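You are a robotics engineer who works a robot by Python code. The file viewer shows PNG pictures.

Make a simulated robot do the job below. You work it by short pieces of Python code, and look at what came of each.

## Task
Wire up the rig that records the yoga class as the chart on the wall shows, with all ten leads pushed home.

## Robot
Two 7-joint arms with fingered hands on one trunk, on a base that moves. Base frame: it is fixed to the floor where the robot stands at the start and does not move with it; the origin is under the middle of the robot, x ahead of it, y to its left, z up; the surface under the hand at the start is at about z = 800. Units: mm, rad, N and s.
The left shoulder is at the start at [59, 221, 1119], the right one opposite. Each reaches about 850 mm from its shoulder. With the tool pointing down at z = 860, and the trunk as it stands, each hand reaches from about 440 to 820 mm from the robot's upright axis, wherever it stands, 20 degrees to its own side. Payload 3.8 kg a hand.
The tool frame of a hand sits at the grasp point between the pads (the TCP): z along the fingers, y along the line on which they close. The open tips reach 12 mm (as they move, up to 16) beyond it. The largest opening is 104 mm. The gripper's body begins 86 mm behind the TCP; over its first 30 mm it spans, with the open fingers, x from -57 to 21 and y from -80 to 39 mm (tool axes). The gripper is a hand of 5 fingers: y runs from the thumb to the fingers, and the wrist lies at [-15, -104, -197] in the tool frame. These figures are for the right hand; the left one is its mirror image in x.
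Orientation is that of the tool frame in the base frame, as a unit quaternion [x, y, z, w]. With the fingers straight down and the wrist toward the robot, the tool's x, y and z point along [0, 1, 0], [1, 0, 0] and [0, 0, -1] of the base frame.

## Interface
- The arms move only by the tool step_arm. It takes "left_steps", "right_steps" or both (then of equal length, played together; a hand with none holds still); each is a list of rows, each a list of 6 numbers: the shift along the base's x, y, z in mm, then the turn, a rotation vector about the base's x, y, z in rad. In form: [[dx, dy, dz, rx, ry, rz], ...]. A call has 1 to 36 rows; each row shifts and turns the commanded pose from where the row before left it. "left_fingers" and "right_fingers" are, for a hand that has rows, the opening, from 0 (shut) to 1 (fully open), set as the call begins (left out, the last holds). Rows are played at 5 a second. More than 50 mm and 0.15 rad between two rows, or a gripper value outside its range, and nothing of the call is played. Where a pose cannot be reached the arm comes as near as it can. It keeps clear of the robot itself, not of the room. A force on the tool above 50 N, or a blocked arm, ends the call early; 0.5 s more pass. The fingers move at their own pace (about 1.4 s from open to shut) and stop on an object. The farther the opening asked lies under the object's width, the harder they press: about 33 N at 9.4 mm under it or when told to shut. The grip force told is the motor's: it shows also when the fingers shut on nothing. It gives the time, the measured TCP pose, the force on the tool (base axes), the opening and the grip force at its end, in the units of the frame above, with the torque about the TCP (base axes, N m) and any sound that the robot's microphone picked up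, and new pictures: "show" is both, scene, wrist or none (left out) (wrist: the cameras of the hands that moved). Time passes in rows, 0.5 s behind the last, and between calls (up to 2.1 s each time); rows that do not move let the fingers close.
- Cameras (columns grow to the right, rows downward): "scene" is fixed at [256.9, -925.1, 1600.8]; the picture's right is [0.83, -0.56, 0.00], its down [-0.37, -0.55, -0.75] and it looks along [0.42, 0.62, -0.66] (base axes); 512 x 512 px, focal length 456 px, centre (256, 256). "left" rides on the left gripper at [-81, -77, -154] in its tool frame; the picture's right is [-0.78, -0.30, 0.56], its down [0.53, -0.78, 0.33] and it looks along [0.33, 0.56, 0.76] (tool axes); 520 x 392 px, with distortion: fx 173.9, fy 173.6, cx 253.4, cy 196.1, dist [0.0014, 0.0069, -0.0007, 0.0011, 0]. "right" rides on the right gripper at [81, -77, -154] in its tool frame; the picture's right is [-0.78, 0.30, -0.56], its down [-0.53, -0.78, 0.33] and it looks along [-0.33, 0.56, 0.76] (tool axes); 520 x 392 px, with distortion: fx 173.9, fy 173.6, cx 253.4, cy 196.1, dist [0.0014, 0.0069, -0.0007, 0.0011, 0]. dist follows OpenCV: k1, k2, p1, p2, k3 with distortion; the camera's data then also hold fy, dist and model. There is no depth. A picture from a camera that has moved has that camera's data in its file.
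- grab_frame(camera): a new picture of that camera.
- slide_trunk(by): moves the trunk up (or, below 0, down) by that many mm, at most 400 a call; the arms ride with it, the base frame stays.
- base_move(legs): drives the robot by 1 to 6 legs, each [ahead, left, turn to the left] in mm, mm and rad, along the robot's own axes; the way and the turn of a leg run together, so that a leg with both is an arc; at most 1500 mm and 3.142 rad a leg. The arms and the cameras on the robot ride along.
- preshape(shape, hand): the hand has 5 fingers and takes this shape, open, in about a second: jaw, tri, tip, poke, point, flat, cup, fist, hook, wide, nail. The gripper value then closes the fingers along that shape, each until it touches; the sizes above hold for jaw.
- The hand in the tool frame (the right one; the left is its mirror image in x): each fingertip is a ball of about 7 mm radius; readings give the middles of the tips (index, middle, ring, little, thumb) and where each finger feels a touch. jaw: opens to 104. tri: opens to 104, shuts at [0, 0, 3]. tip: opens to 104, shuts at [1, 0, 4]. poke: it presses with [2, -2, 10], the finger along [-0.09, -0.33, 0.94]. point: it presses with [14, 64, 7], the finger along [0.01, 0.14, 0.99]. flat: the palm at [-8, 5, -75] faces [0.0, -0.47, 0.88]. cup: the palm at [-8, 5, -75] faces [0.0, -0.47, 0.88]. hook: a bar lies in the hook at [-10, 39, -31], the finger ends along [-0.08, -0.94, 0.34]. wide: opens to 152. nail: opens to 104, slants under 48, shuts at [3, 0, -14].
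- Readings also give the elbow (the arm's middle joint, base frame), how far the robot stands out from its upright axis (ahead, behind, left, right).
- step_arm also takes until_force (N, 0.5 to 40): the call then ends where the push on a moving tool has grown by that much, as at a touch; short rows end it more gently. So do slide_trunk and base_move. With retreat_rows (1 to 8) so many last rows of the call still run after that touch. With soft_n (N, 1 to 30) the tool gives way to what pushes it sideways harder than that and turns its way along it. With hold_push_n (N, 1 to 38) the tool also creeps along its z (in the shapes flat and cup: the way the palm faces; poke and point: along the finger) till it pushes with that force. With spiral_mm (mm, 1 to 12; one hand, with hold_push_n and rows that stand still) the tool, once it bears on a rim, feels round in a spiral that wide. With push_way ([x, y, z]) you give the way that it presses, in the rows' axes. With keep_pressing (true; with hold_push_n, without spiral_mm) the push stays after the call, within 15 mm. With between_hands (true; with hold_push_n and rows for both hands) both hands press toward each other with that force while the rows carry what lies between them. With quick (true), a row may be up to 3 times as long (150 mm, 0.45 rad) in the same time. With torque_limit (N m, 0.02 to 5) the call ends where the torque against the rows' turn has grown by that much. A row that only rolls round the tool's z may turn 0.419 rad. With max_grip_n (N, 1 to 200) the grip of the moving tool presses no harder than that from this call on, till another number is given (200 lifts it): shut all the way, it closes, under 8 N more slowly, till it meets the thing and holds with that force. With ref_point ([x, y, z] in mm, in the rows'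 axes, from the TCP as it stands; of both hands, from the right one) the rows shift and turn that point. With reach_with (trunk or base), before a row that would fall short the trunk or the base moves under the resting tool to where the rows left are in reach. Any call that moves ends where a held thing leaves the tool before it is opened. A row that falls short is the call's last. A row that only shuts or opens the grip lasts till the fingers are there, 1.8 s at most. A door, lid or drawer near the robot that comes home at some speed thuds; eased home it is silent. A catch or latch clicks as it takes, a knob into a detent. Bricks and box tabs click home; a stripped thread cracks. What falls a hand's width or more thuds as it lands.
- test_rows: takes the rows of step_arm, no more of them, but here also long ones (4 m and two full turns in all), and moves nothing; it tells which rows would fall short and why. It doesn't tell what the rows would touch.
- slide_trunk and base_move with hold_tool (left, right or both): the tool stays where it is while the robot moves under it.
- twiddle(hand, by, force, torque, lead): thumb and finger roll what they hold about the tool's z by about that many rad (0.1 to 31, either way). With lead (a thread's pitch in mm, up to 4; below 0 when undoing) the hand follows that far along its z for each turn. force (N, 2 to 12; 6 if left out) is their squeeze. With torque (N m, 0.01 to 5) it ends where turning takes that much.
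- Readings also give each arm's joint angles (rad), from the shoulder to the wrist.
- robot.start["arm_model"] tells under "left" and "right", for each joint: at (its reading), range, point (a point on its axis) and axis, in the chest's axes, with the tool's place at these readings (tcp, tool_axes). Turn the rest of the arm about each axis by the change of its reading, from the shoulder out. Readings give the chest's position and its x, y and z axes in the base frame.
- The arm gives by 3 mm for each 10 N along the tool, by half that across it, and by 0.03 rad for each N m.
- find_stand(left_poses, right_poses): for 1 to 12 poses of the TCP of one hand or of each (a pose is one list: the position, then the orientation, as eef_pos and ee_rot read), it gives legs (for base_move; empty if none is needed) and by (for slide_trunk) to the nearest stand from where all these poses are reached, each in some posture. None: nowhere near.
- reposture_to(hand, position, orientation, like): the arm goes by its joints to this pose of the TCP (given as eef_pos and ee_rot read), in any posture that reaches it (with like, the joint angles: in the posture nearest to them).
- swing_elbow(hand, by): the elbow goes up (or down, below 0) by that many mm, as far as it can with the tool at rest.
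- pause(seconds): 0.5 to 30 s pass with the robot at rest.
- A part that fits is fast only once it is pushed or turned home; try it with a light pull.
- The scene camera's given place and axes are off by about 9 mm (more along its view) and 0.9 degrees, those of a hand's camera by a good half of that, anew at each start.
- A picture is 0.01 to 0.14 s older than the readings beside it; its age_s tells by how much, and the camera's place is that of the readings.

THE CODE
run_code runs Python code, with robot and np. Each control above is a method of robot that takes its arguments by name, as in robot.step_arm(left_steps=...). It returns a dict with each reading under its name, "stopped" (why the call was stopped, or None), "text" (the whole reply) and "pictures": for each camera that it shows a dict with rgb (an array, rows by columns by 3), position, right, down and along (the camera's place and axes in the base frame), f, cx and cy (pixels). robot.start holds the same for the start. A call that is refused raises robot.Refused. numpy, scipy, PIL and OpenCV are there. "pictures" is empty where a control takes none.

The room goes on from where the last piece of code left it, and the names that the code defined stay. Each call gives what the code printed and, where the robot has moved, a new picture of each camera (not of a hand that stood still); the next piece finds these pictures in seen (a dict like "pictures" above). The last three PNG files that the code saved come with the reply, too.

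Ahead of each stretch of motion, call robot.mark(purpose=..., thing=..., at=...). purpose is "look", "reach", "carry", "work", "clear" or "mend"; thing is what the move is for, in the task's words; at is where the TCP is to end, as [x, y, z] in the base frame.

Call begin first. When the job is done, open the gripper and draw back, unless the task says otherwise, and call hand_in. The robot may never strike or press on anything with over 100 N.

Request:
begin()

```text
The code runs in /workdir/runs/start0.
time: 0.0
left_eef_pos: [527.7, -13.2, 1194.6]
left_ee_rot: [0.707, 0.707, 0.0, 0.0]
left_force: [0.4, -0.5, -0.2]
left_torque: [0.0, 0.02, -0.03]
left_finger_gap: 103.7
left_finger_force: 0.0
left_shape: jaw
left_fingertips: [[-6.2, 58.3, 3.5], [10.5, 58.4, 4.5], [28.2, 59.7, -0.6], [43.4, 56.9, -18.8], [0.0, -58.8, 1.6]]
left_joint angles: [2.119, 0.284, -1.239, 1.464, -1.862, 1.785, -2.037]
left_elbow: [326.0, 277.4, 1235.4]
right_eef_pos: [364.8, -471.5, 1230.3]
right_ee_rot: [0.707, 0.707, 0.0, -0.001]
right_force: [0.4, 0.5, -0.7]
right_torque: [-0.01, 0.01, 0.01]
right_finger_gap: 103.5
right_finger_force: 0.1
right_shape: jaw
right_fingertips: [[6.4, 58.6, 2.8], [-11.4, 59.4, 4.2], [-28.9, 58.9, -0.2], [-42.5, 56.5, -18.7], [0.5, -59.3, 1.8]]
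right_joint angles: [0.578, 1.607, 0.557, 1.719, 1.656, -1.878, 0.176]
right_elbow: [71.3, -512.7, 1154.5]
trunk travel left (down, up): [-200.0, 256.0]
robot x, y, heading: [1.4, 2.5, -0.003]
stands out: [603.0, 317.0, 349.0, 568.0]
chest position: [20.5, -0.4, 1132.5]
chest axes: [[0.9851, 0.0, -0.1721], [0.0, 1.0, 0.0001], [0.1721, -0.0001, 0.9851]]
at 0 s; pictures: scene, right, left
```

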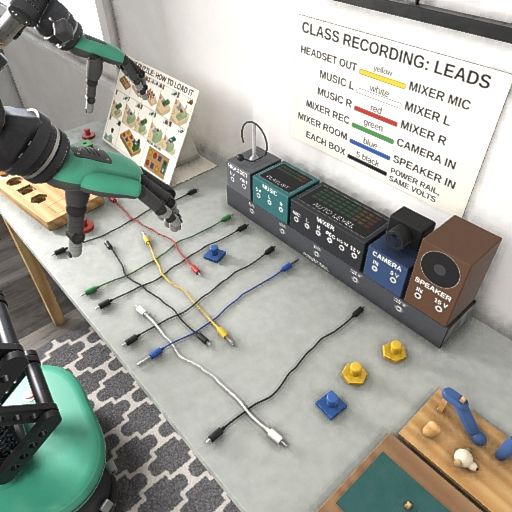

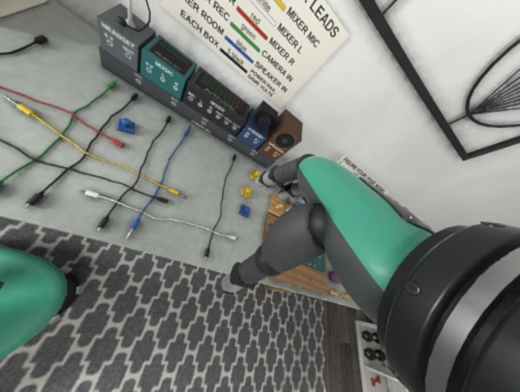

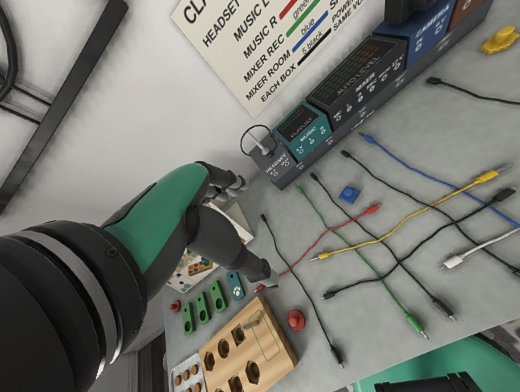

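```python
from PIL import Image
import json, cv2
print(robot.start.keys())
for k,v in robot.start['pictures'].items():
    print(k,{a:(b if a!='rgb' else b.shape) for a,b in v.items()})
print(robot.start['arm_model'])
print([m for m in dir(robot) if not m.startswith('_')])
sc=robot.start['pictures']['scene']['rgb']
Image.fromarray(sc).resize((1536,1536),Image.LANCZOS).save('s.png')
Image.fromarray(sc[130:350,210:490]).resize((1680,1320),Image.LANCZOS).save('s2.png')
```

```text
dict_keys(['stopped', 'text', 'time', 'left_eef_pos', 'left_ee_rot', 'left_force', 'left_torque', 'left_finger_gap', 'left_finger_force', 'left_shape', 'left_fingertips', 'left_joint angles', 'left_elbow', 'right_eef_pos', 'right_ee_rot', 'right_force', 'right_torque', 'right_finger_gap', 'right_finger_force', 'right_shape', 'right_fingertips', 'right_joint angles', 'right_elbow', 'trunk travel left (down, up)', 'robot x, y, heading', 'stands out', 'chest position', 'chest axes', 'pictures', 'arm_model'])
scene {'position': array([ 256.9, -925.1, 1600.8]), 'right': array([ 0.8303, -0.5573,  0.    ]), 'down': array([-0.3705, -0.552 , -0.747 ]), 'along': array([ 0.4163,  0.6203, -0.6648]), 'f': 456.5, 'cx': 256.0, 'cy': 256.0, 'age_s': 0.086, 'rgb': (512, 512, 3)}
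right {'position': array([ 287.8, -390.7, 1384.4]), 'right': array([ 0.2951, -0.7775,  0.5554]), 'down': array([-0.7783, -0.5327, -0.3322]), 'along': array([ 0.5541, -0.3343, -0.7623]), 'f': 173.9, 'cx': 253.4, 'cy': 196.1, 'fy': 173.6, 'dist': array([ 0.0014,  0.0069, -0.0007,  0.0011,  0.    ]), 'model': 'radial', 'age_s': 0.092, 'rgb': (392, 520, 3)}
left {'position': array([ 451.4,  -95.1, 1348.4]), 'right': array([-0.2978, -0.7763, -0.5557]), 'down': array([-0.7766,  0.5355, -0.3318]), 'along': array([ 0.5551,  0.3328, -0.7623]), 'f': 173.9, 'cx': 253.4, 'cy': 196.1, 'fy': 173.6, 'dist': array([ 0.0014,  0.0069, -0.0007,  0.0011,  0.    ]), 'model': 'radial', 'age_s': 0.078, 'rgb': (392, 520, 3)}
{'left': {'at': [2.119, 0.28484, -1.23953, 1.46398, -1.86209, 1.78617, -2.0375], 'range': [[-1.15192, 2.96706], [-0.40143, 2.56563], [-2.56563, 2.56563], [0.03491, 2.51327], [-2.86234, 2.86234], [-2.00713, 2.00713], [-3.00197, 3.00197]], 'point': [[40.7, 152.2, -5.5], [40.7, 221.2, -5.5], [112.4, 245.9, 38.3], [281.5, 276.4, 152.9], [320.6, 196.0, 215.3], [352.7, 1.5, 319.5], [392.9, 1.5, 281.9]], 'axis': [[0.0, -1.0, 0.0001], [-0.5213, 0.0001, 0.8534], [-0.819, -0.281, -0.5003], [0.571, -0.3123, -0.7593], [-0.1441, 0.8723, -0.4672], [0.6102, 0.45, 0.652], [-0.7302, 0.0002, 0.6832]], 'slides': [False, False, False, False, False, False, False], 'tcp': [489.5, -13.6, 143.2], 'tool_axes': [[0.0001, 1.0, -0.0002], [0.9851, -0.0001, 0.172], [0.172, -0.0002, -0.9851]]}, 'right': {'at': [0.57805, 1.60745, 0.55728, 1.71932, 1.65579, -1.87815, 0.1761], 'range': [[-1.15192, 2.96706], [-0.40143, 2.56563], [-2.56563, 2.56563], [0.03491, 2.51327], [-2.86234, 2.86234], [-2.00713, 2.00713], [-3.00197, 3.00197]], 'point': [[40.7, -151.9, -5.5], [40.7, -221.0, -5.5], [38.9, -308.5, -2.8], [47.3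, -512.2, 30.3], [92.7, -523.8, 128.8], [186.3, -486.5, 327.8], [226.5, -486.6, 290.2]], 'axis': [[0.0, -1.0, 0.0001], [-0.8374, 0.0, -0.5466], [-0.02, -0.9993, 0.0308], [-0.9065, 0.0312, 0.4211], [0.4201, 0.1671, 0.892], [0.1194, -0.9845, 0.1282], [0.7303, -0.0004, -0.6831]], 'slides': [False, False, False, False, False, False, False], 'tcp': [323.2, -471.6, 151.4], 'tool_axes': [[0.0003, 1.0, -0.0003], [0.9851, -0.0002, 0.1721], [0.1721, -0.0003, -0.9851]]}}
['Refused', 'start']
at 0 s; pictures: s.png, s2.png
```

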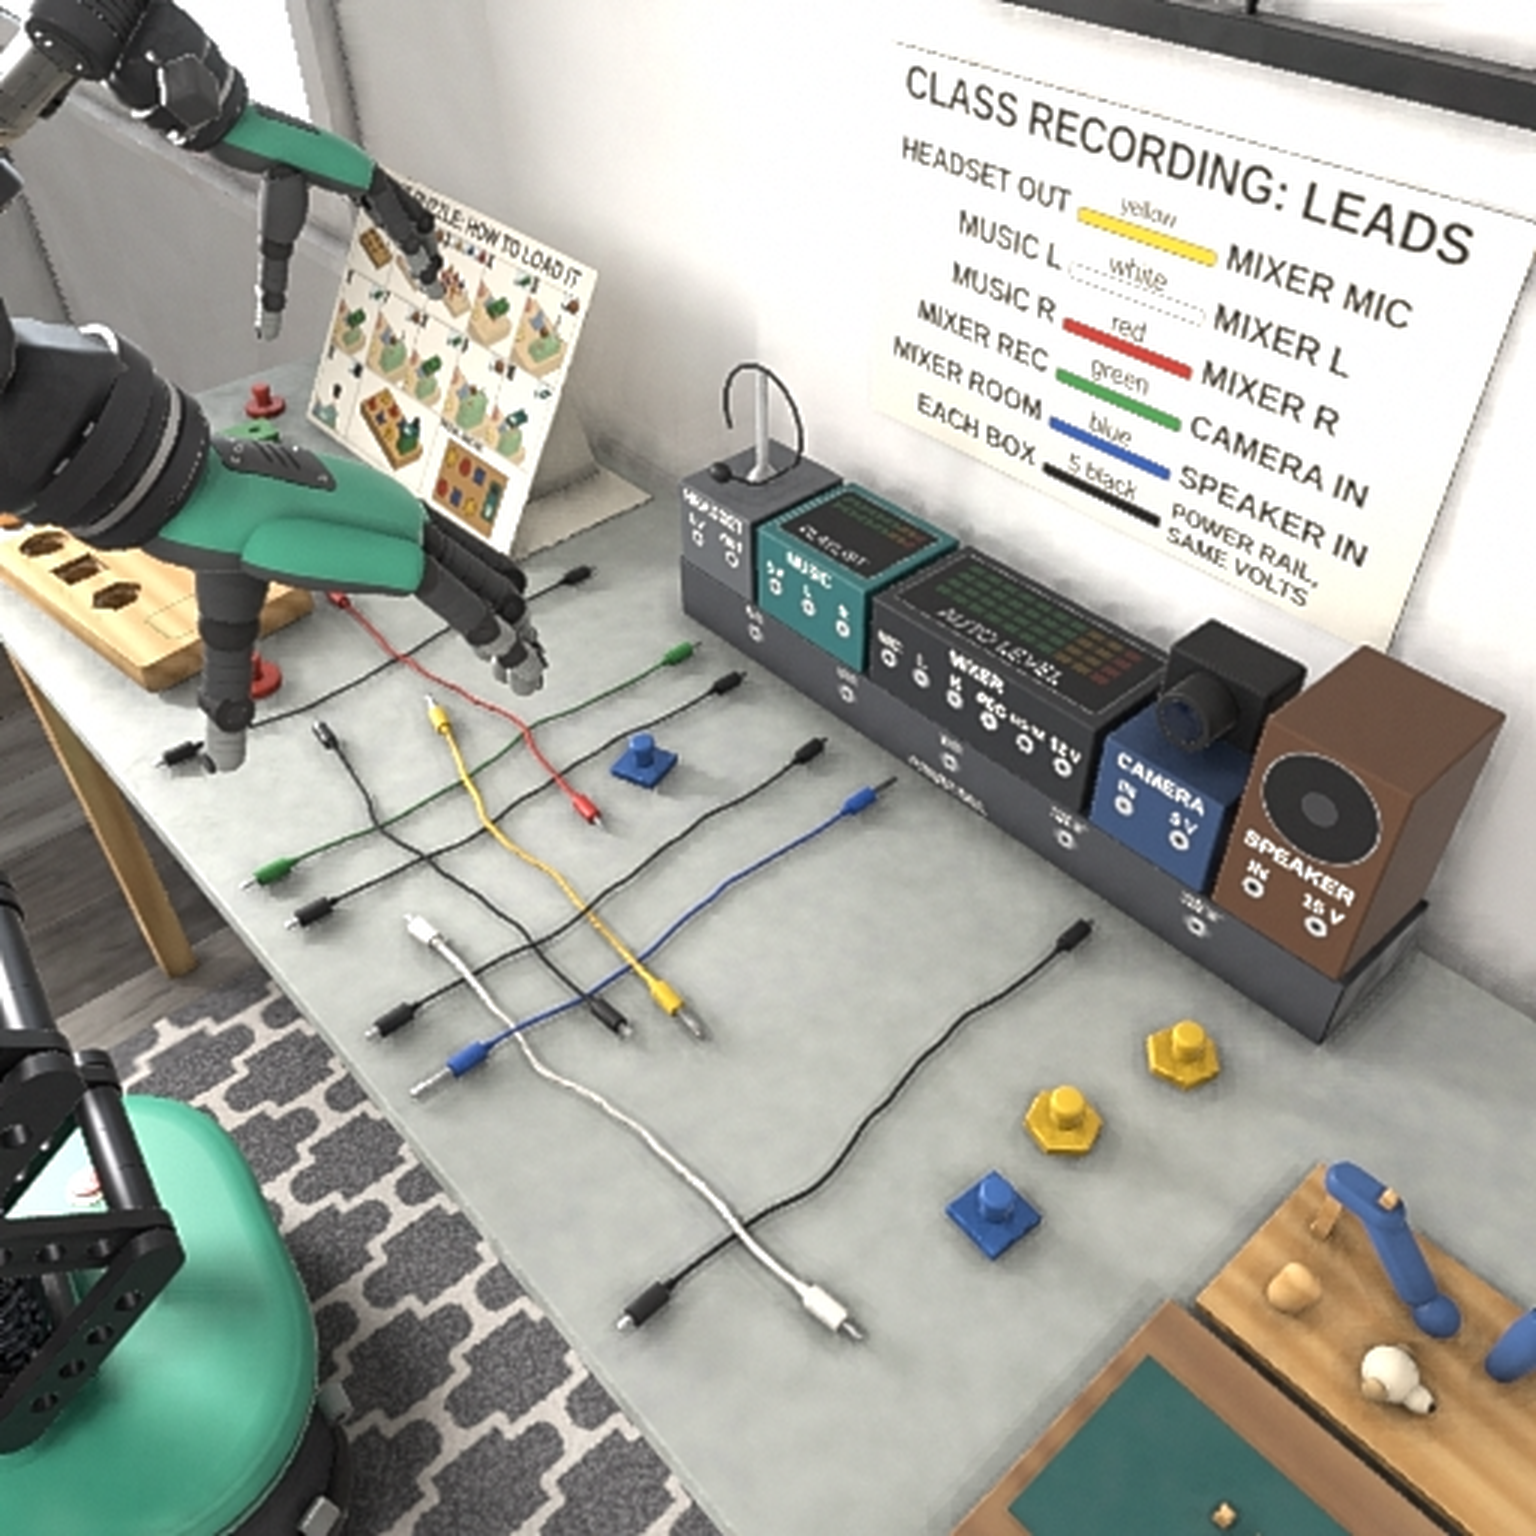

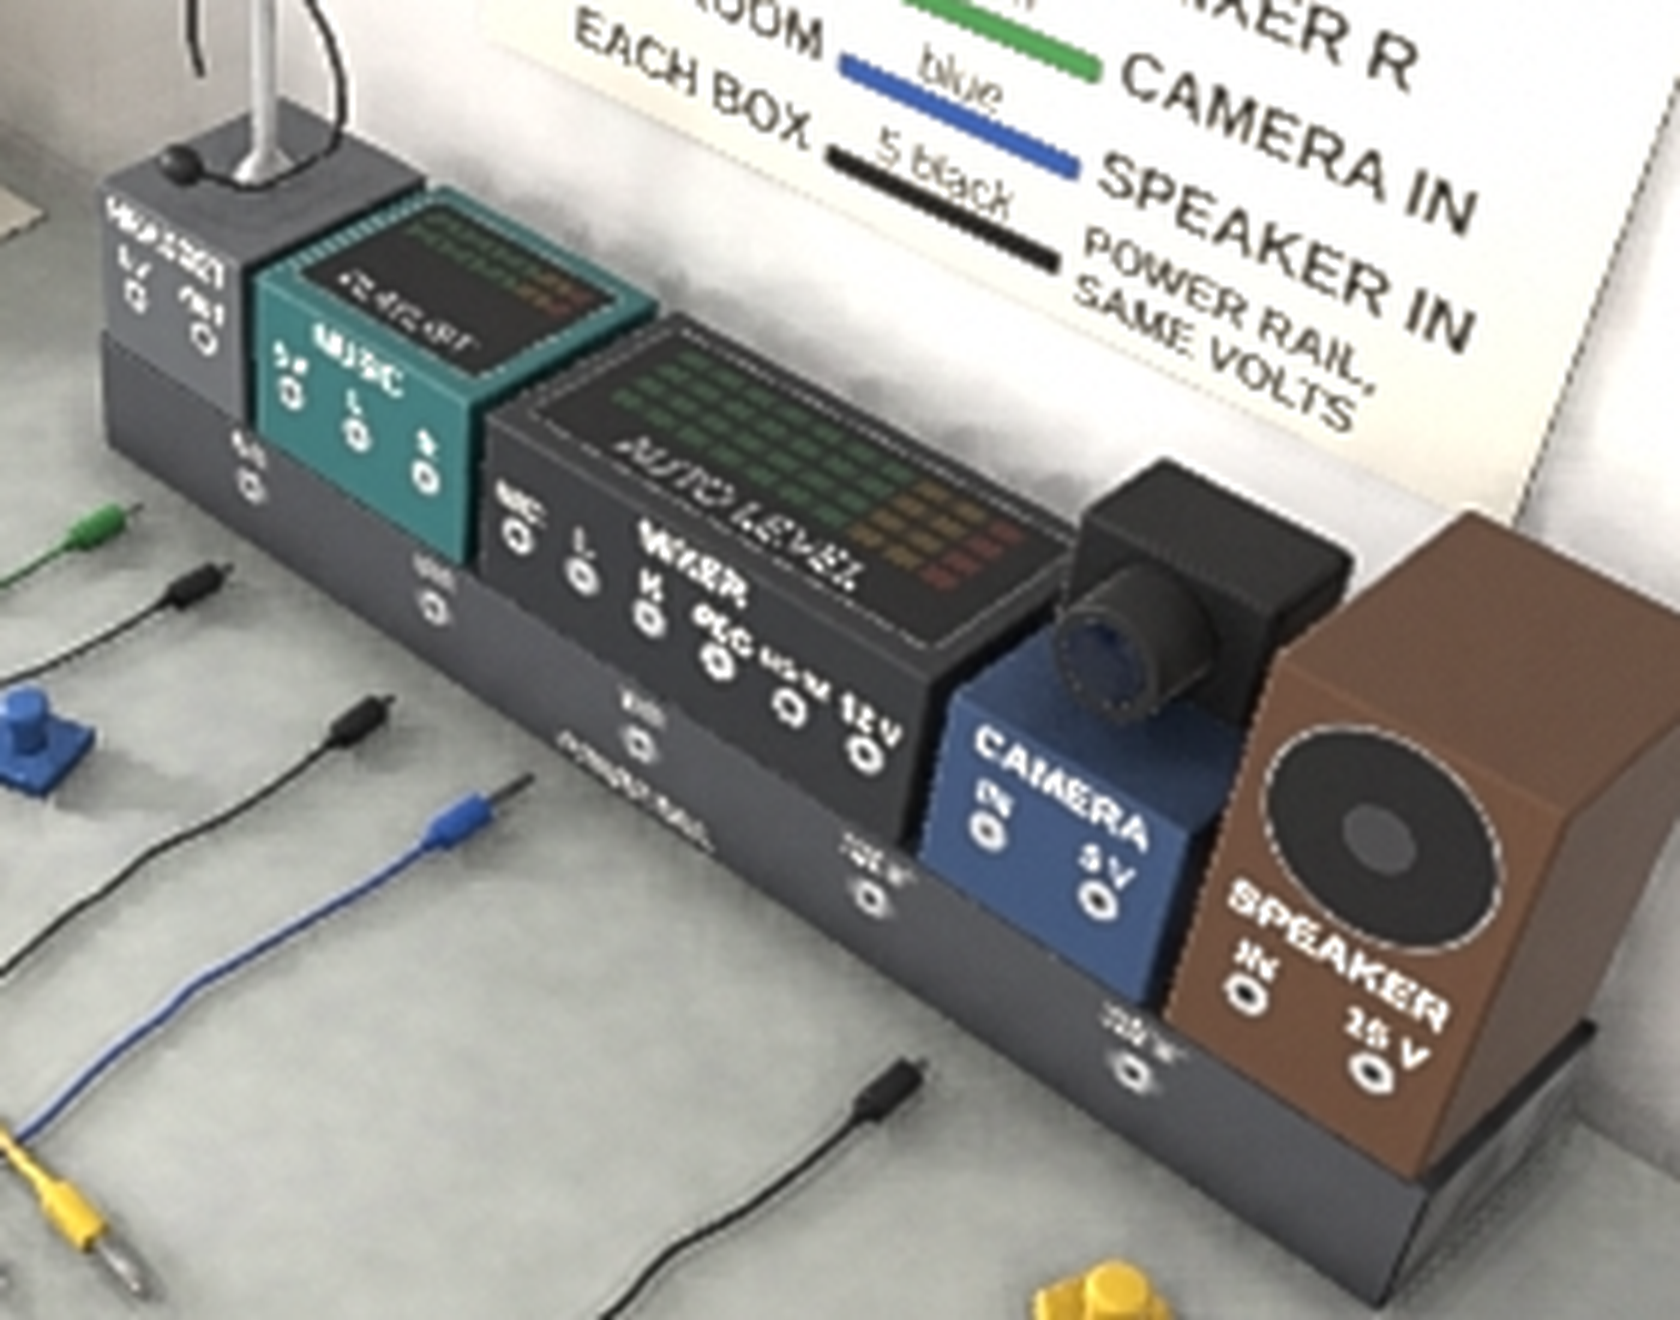

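```python
def grab(cam,n=1):
    ps=[]
    for i in range(n):
        r=robot.grab_frame(camera=cam)
        p=r['pictures'][cam] if 'pictures' in r else r
        ps.append(p)
    q=dict(ps[-1]); q['rgb']=np.mean([p['rgb'].astype(np.float32) for p in ps],0)
    q['sd']=np.std([p['rgb'].astype(np.float32) for p in ps],0).mean()
    return q
r=robot.grab_frame(camera='scene'); print(r.keys(), r['text'])
S0=grab('scene',8); L0=grab('left',8); R0=grab('right',8)
print(S0['sd'],L0['sd'],R0['sd'])
def show(p,box,scale,name,grid=None,gam=1.0):
    x0,y0,x1,y1=box
    a=np.clip(p['rgb'][y0:y1,x0:x1],0,255)
    a=255*(a/255.)**gam
    a=cv2.resize(a.astype(np.float32),None,fx=scale,fy=scale,interpolation=cv2.INTER_CUBIC)
    a=np.clip(a,0,255).astype(np.uint8).copy()
    if grid:
        for x in range((x0//grid+1)*grid,x1,grid):
            X=int((x-x0+0.5)*scale); cv2.line(a,(X,0),(X,8),(255,0,0),1); cv2.putText(a,str(x),(X-12,20),0,0.4,(255,0,0),1)
        for y in range((y0//grid+1)*grid,y1,grid):
            Y=int((y-y0+0.5)*scale); cv2.line(a,(0,Y),(8,Y),(255,0,0),1); cv2.putText(a,str(y),(10,Y+4),0,0.4,(255,0,0),1)
    Image.fromarray(a).save(name)
    return a
show(S0,(215,140,475,350),6,'a.png',20)
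show(L0,(230,0,520,392),4,'b.png',20)
show(R0,(0,0,310,280),5,'c.png',20)
```

```text
dict_keys(['stopped', 'text', 'taken', 'pictures']) taken
0.78694135 6.8957524 2.9544551
at 0 s; pictures: a.png, b.png, c.png
```

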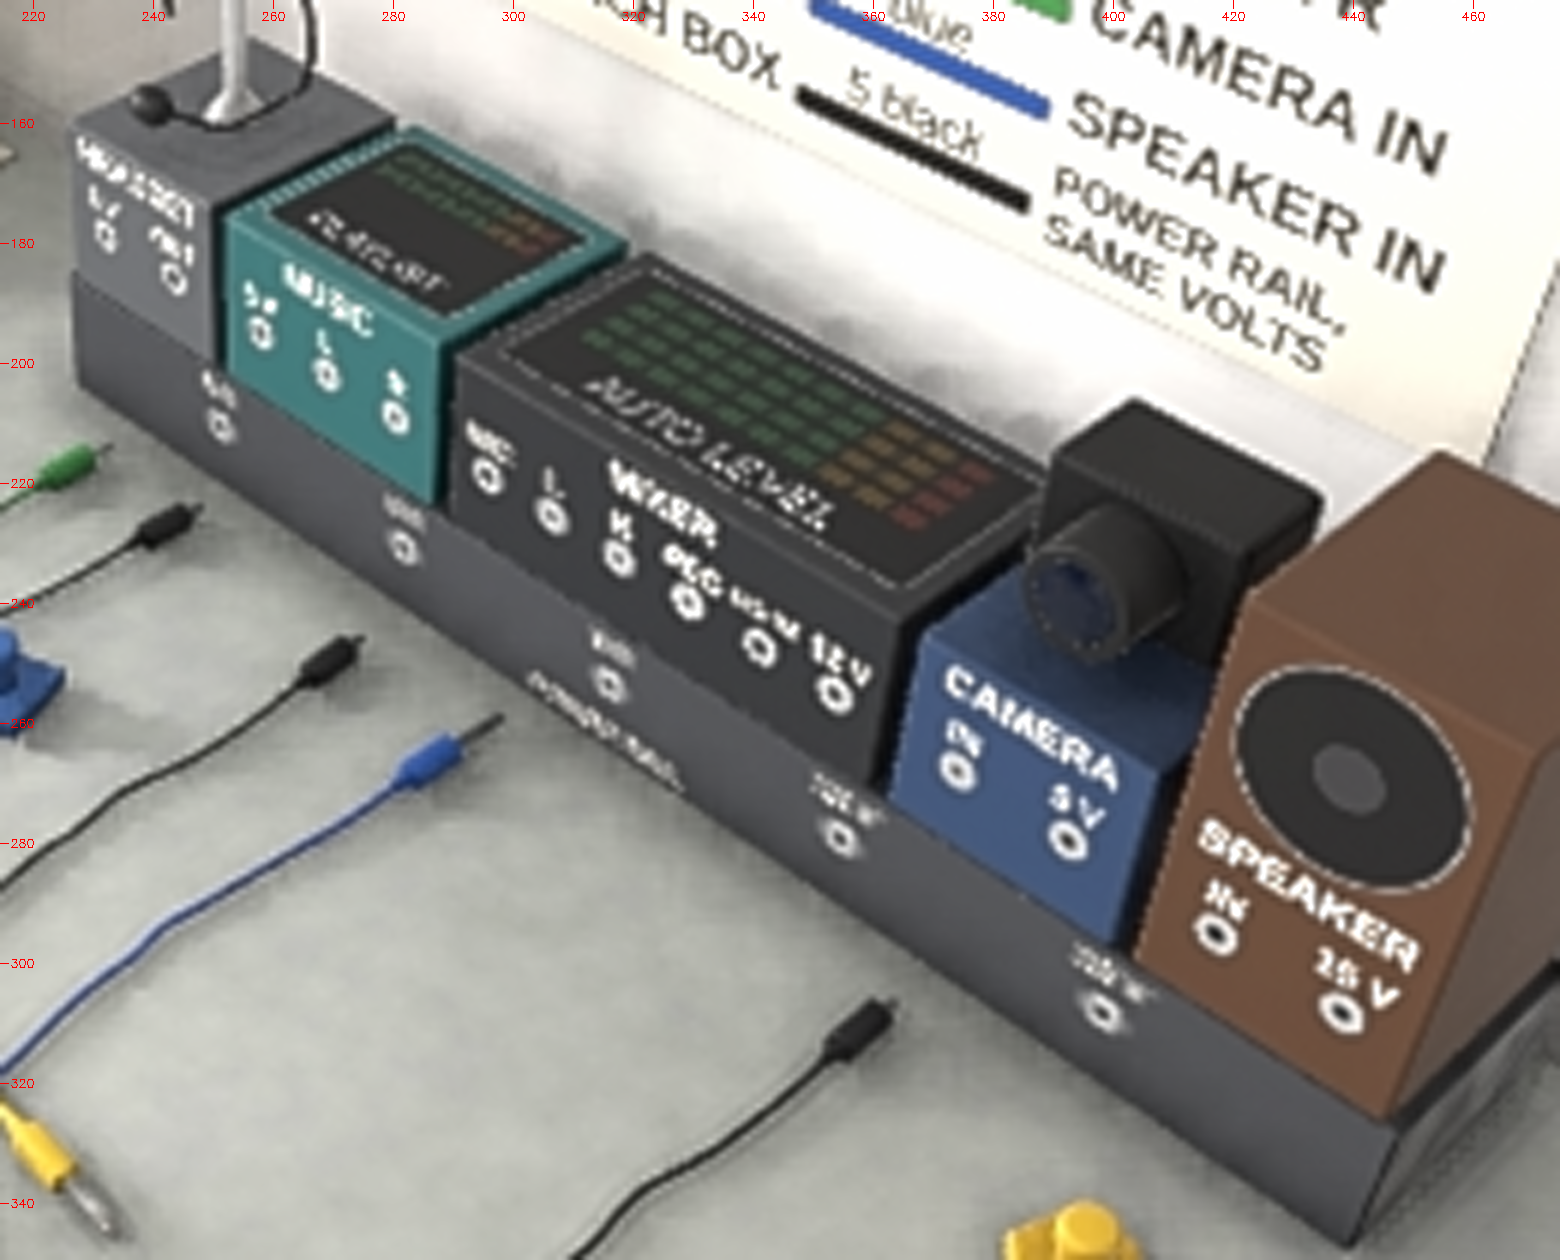

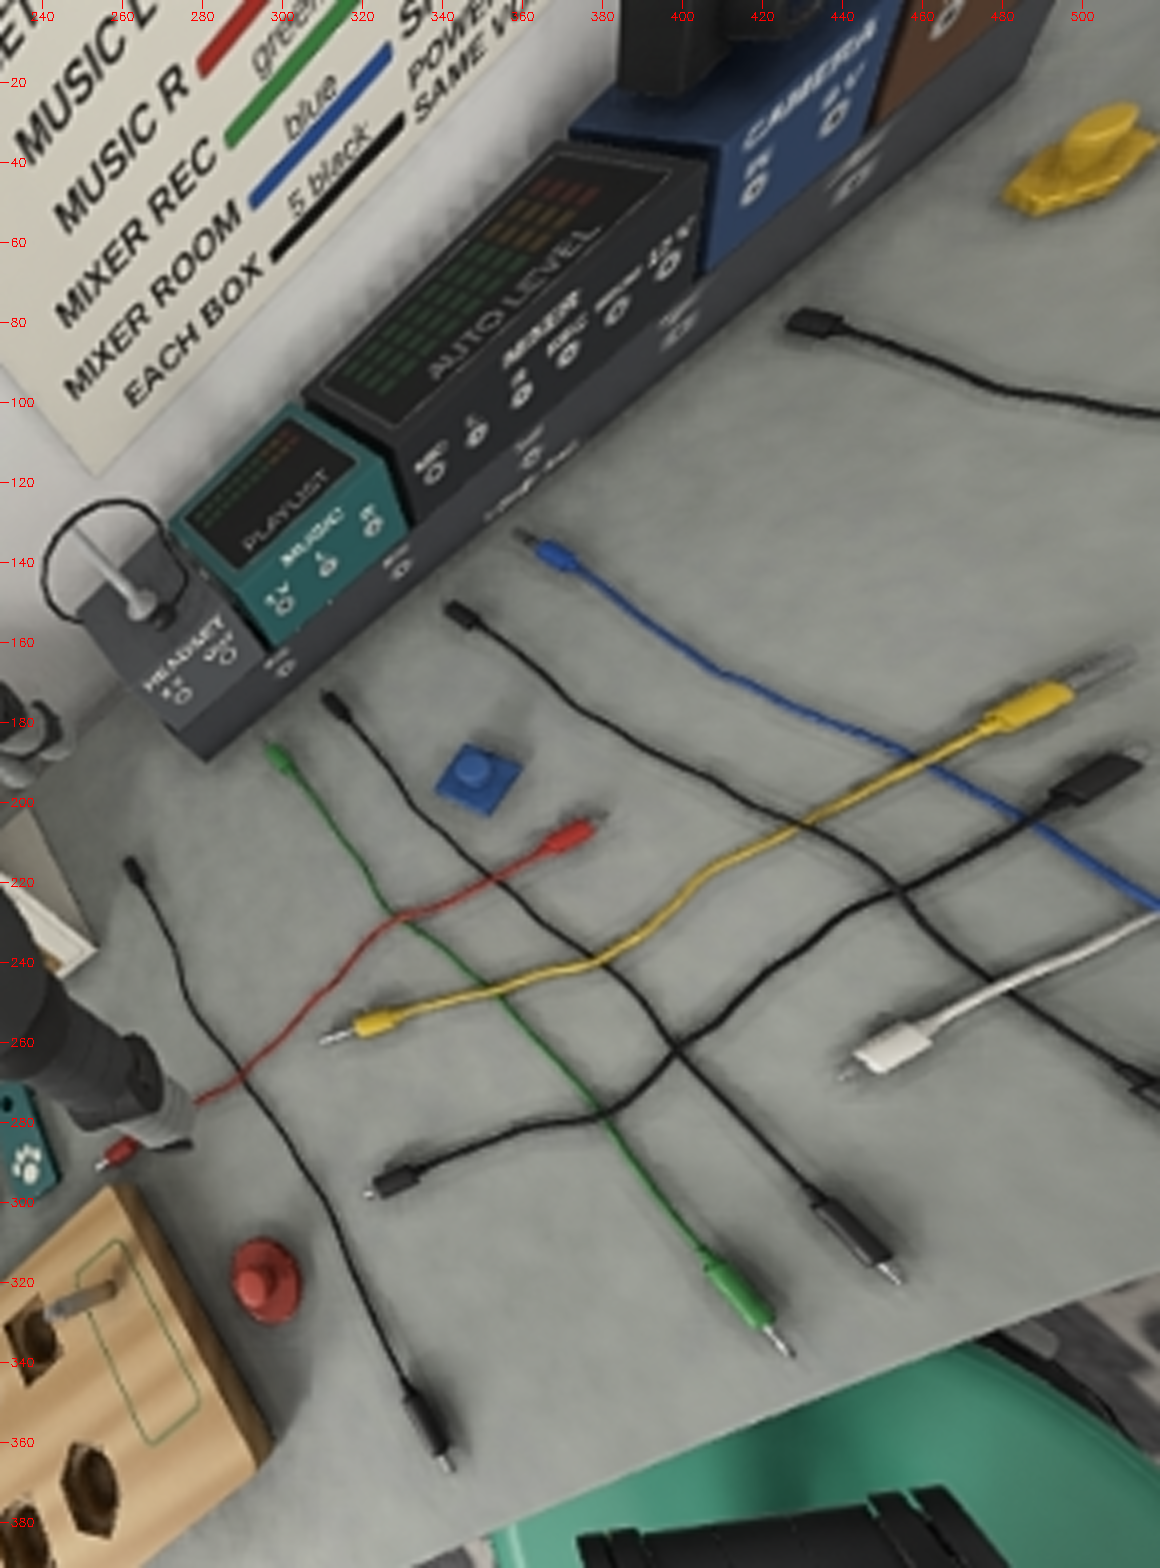

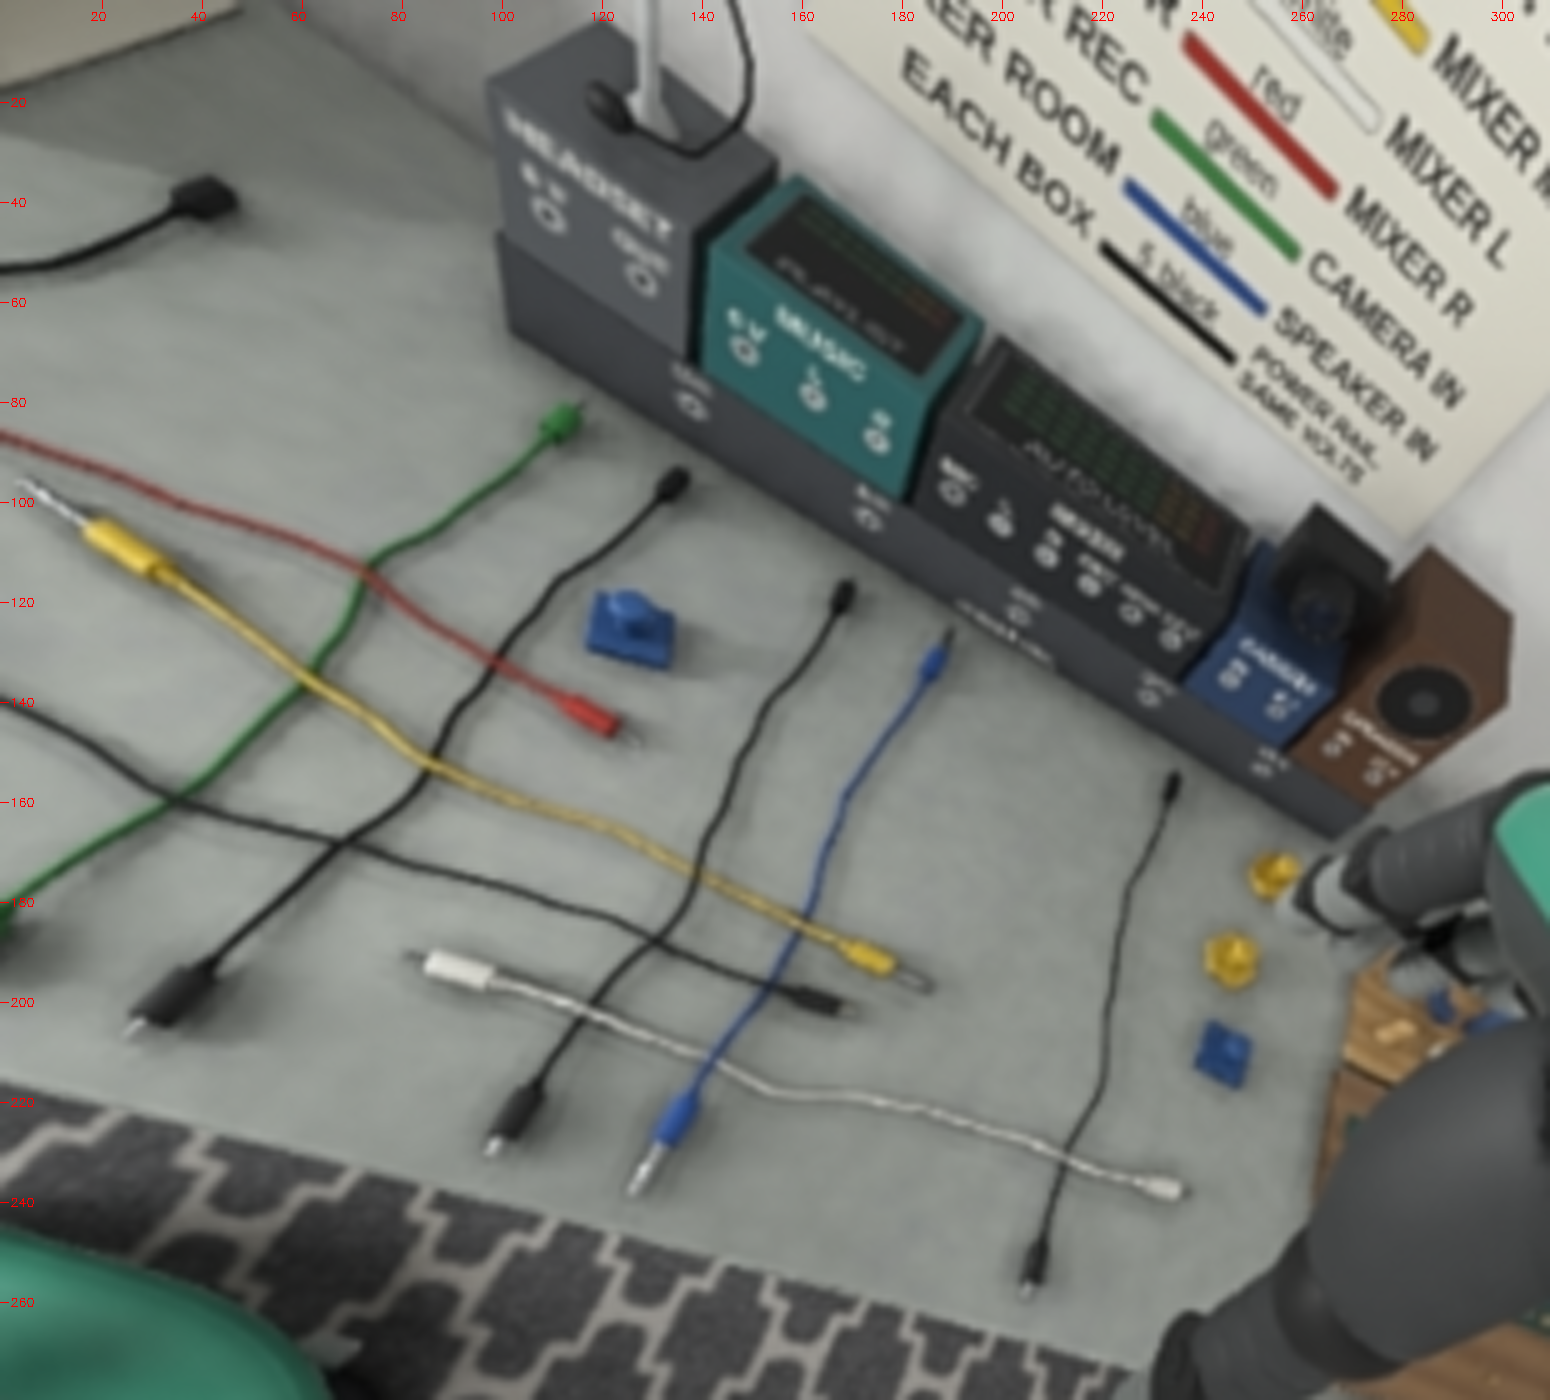

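```python
from scipy.spatial.transform import Rotation as Rot
from scipy.optimize import least_squares
np.set_printoptions(precision=2,suppress=True,linewidth=160)
def camR(p): 
    M=np.array([p['right'],p['down'],p['along']]).T
    u,s,vt=np.linalg.svd(M); return u@vt
def proj(p,X,corr=None):
    # continuous coords: pixel i spans i..i+1
    X=np.atleast_2d(X).astype(float); R=camR(p); c=np.array(p['position'],float)
    if corr is not None:
        c=c+R@corr[:3]; R=R@Rot.from_rotvec(corr[3:6]).as_matrix()
    Y=(X-c)@R
    x=Y[:,0]/Y[:,2]; y=Y[:,1]/Y[:,2]
    if 'dist' in p:
        k1,k2,p1,p2,k3=p['dist']; r2=x*x+y*y; d=1+k1*r2+k2*r2*r2+k3*r2**3
        x,y=x*d+2*p1*x*y+p2*(r2+2*x*x), y*d+p1*(r2+2*y*y)+2*p2*x*y
    return np.stack([p['f']*x+p['cx'],p.get('fy',p['f'])*y+p['cy']],1)
def ray(p,uv,corr=None):
    R=camR(p); c=np.array(p['position'],float)
    if corr is not None:
        c=c+R@corr[:3]; R=R@Rot.from_rotvec(corr[3:6]).as_matrix()
    xd=(uv[0]-p['cx'])/p['f']; yd=(uv[1]-p['cy'])/p.get('fy',p['f']); x,y=xd,yd
    if 'dist' in p:
        k1,k2,p1,p2,k3=p['dist']
        for i in range(30):
            r2=x*x+y*y; d=1+k1*r2+k2*r2*r2+k3*r2**3
            x,y=(xd-(2*p1*x*y+p2*(r2+2*x*x)))/d,(yd-(p1*(r2+2*y*y)+2*p2*x*y))/d
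    d=R@np.array([x,y,1.]); return c,d/np.linalg.norm(d)
def tri(rays):
    A=np.zeros((3,3));b=np.zeros(3)
    for c,d in rays:
        M=np.eye(3)-np.outer(d,d);A+=M;b+=M@c
    return np.linalg.solve(A,b)
def onplane(p,uv,ax,val,corr=None):
    c,d=ray(p,uv,corr); return c+d*(val-c[ax])/d[ax]
names=['H5','HOUT','M5','ML','MR','XMIC','XL','XR','XREC','XROOM','X12','CIN','C5','SIN','S15','P1','P2','P3','P4','P5']
sa=[(105,236),(174,278),(261,333),(326,374),(396,417),(487,476),(552,516),(619,558),(688,601),(760,647),(835,694),(957,771),(1068,841),(1216,934),(1341,1013),(221,425),(403,547),(609,684),(840,838),(1102,1012)]
sb=[(182,695),(227,656),(284,604),(328,567),(374,527),(433,474),(476,436),(521,395),(567,354),(617,310),(668,265),(754,189),(833,119),(943,22),None,(286,668),(401,567),(531,456),(680,329),(852,184)]
sc_=[(548,215),(642,280),(745,350),(813,396),(877,440),(953,491),(1001,524),(1047,555),(1090,583),(1132,611),(1171,638),(1231,679),(1277,710),(1334,748),(1375,776),(692,405),(869,518),(1019,614),(1149,696),(1263,769)]
obs0={}
for n,a,b,c in zip(names,sa,sb,sc_):
    o=[('scene',S0,np.array(a)/6+[215,140]),('right',R0,np.array(c)/5.)]
    if b: o.append(('left',L0,np.array(b)/4+[230,0]))
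    obs0[n]=o
    X=tri([ray(p,uv) for _,p,uv in o])
    print(n,X,[ (proj(p,X)[0]-uv).round(1) for _,p,uv in o])
show(S0,(40,170,310,400),6,'a.png',20)
show(S0,(170,280,400,470),6,'b.png',20)
```

```text
H5 [790.43  -5.08 922.25] [array([-2.1,  3.8]), array([ 0.4, -2.8]), array([-1. , -1.2])]
HOUT [798.79 -49.75 920.25] [array([-2.2,  4. ]), array([ 0.2, -2.7]), array([-1. , -1.5])]
M5 [ 808.74 -105.01  918.66] [array([-2.,  4.]), array([ 0.1, -2.4]), array([-0.9, -1.6])]
ML [ 815.13 -144.96  917.52] [array([-2.1,  4.1]), array([-0. , -2.2]), array([-1. , -1.9])]
MR [ 822.21 -185.59  916.09] [array([-2.3,  4.3]), array([-0. , -2.1]), array([-1. , -2.2])]
XMIC [ 831.83 -236.76  913.79] [array([-2. ,  4.2]), array([-0.2, -1.9]), array([-0.8, -2.3])]
XL [ 837.69 -271.99  912.92] [array([-2.1,  4.4]), array([-0.3, -1.9]), array([-0.8, -2.5])]
XR [ 843.39 -307.57  912.62] [array([-2.1,  4.4]), array([-0.2, -1.9]), array([-0.6, -2.5])]
XREC [ 849.34 -342.31  912.02] [array([-2.1,  4.4]), array([-0.2, -1.7]), array([-0.6, -2.7])]
XROOM [ 854.75 -378.04  911.62] [array([-2.1,  4.4]), array([-0.3, -1.5]), array([-0.6, -2.9])]
X12 [ 860.67 -413.22  910.47] [array([-2.2,  4.5]), array([-0.2, -1.5]), array([-0.5, -3. ])]
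CIN [ 869.33 -469.07  909.46] [array([-2.1,  4.8]), array([-0.4, -1.6]), array([ 0.1, -3.6])]
C5 [ 877.51 -515.91  907.89] [array([-2.2,  4.8]), array([-0.4, -1.5]), array([ 0.2, -4. ])]
SIN [ 887.59 -575.75  906.28] [array([-2.1,  5.1]), array([-0.7, -1.5]), array([ 1.3, -5.3])]
S15 [ 890.57 -624.74  914.87] [array([-1.8,  3.5]), array([ 0.8, -1.6])]
P1 [803.38 -78.98 856.11] [array([-2.3,  3.7]), array([ 0.3, -2.2]), array([-0.9, -1.5])]
P2 [ 823.43 -193.45  852.58] [array([-2.1,  3.8]), array([ 0.1, -2. ]), array([-0.6, -1.5])]
P3 [ 843.24 -309.7   848.64] [array([-2.2,  4. ]), array([-0. , -1.7]), array([-0.5, -1.9])]
P4 [ 862.23 -427.3   846.12] [array([-2.2,  4.1]), array([-0.1, -1.4]), array([-0.4, -2.4])]
P5 [ 881.98 -545.5   842.11] [array([-2.3,  4.7]), array([-0.4, -1.4]), array([ 0.3, -3.5])]
at 0 s; pictures: a.png, b.png
```

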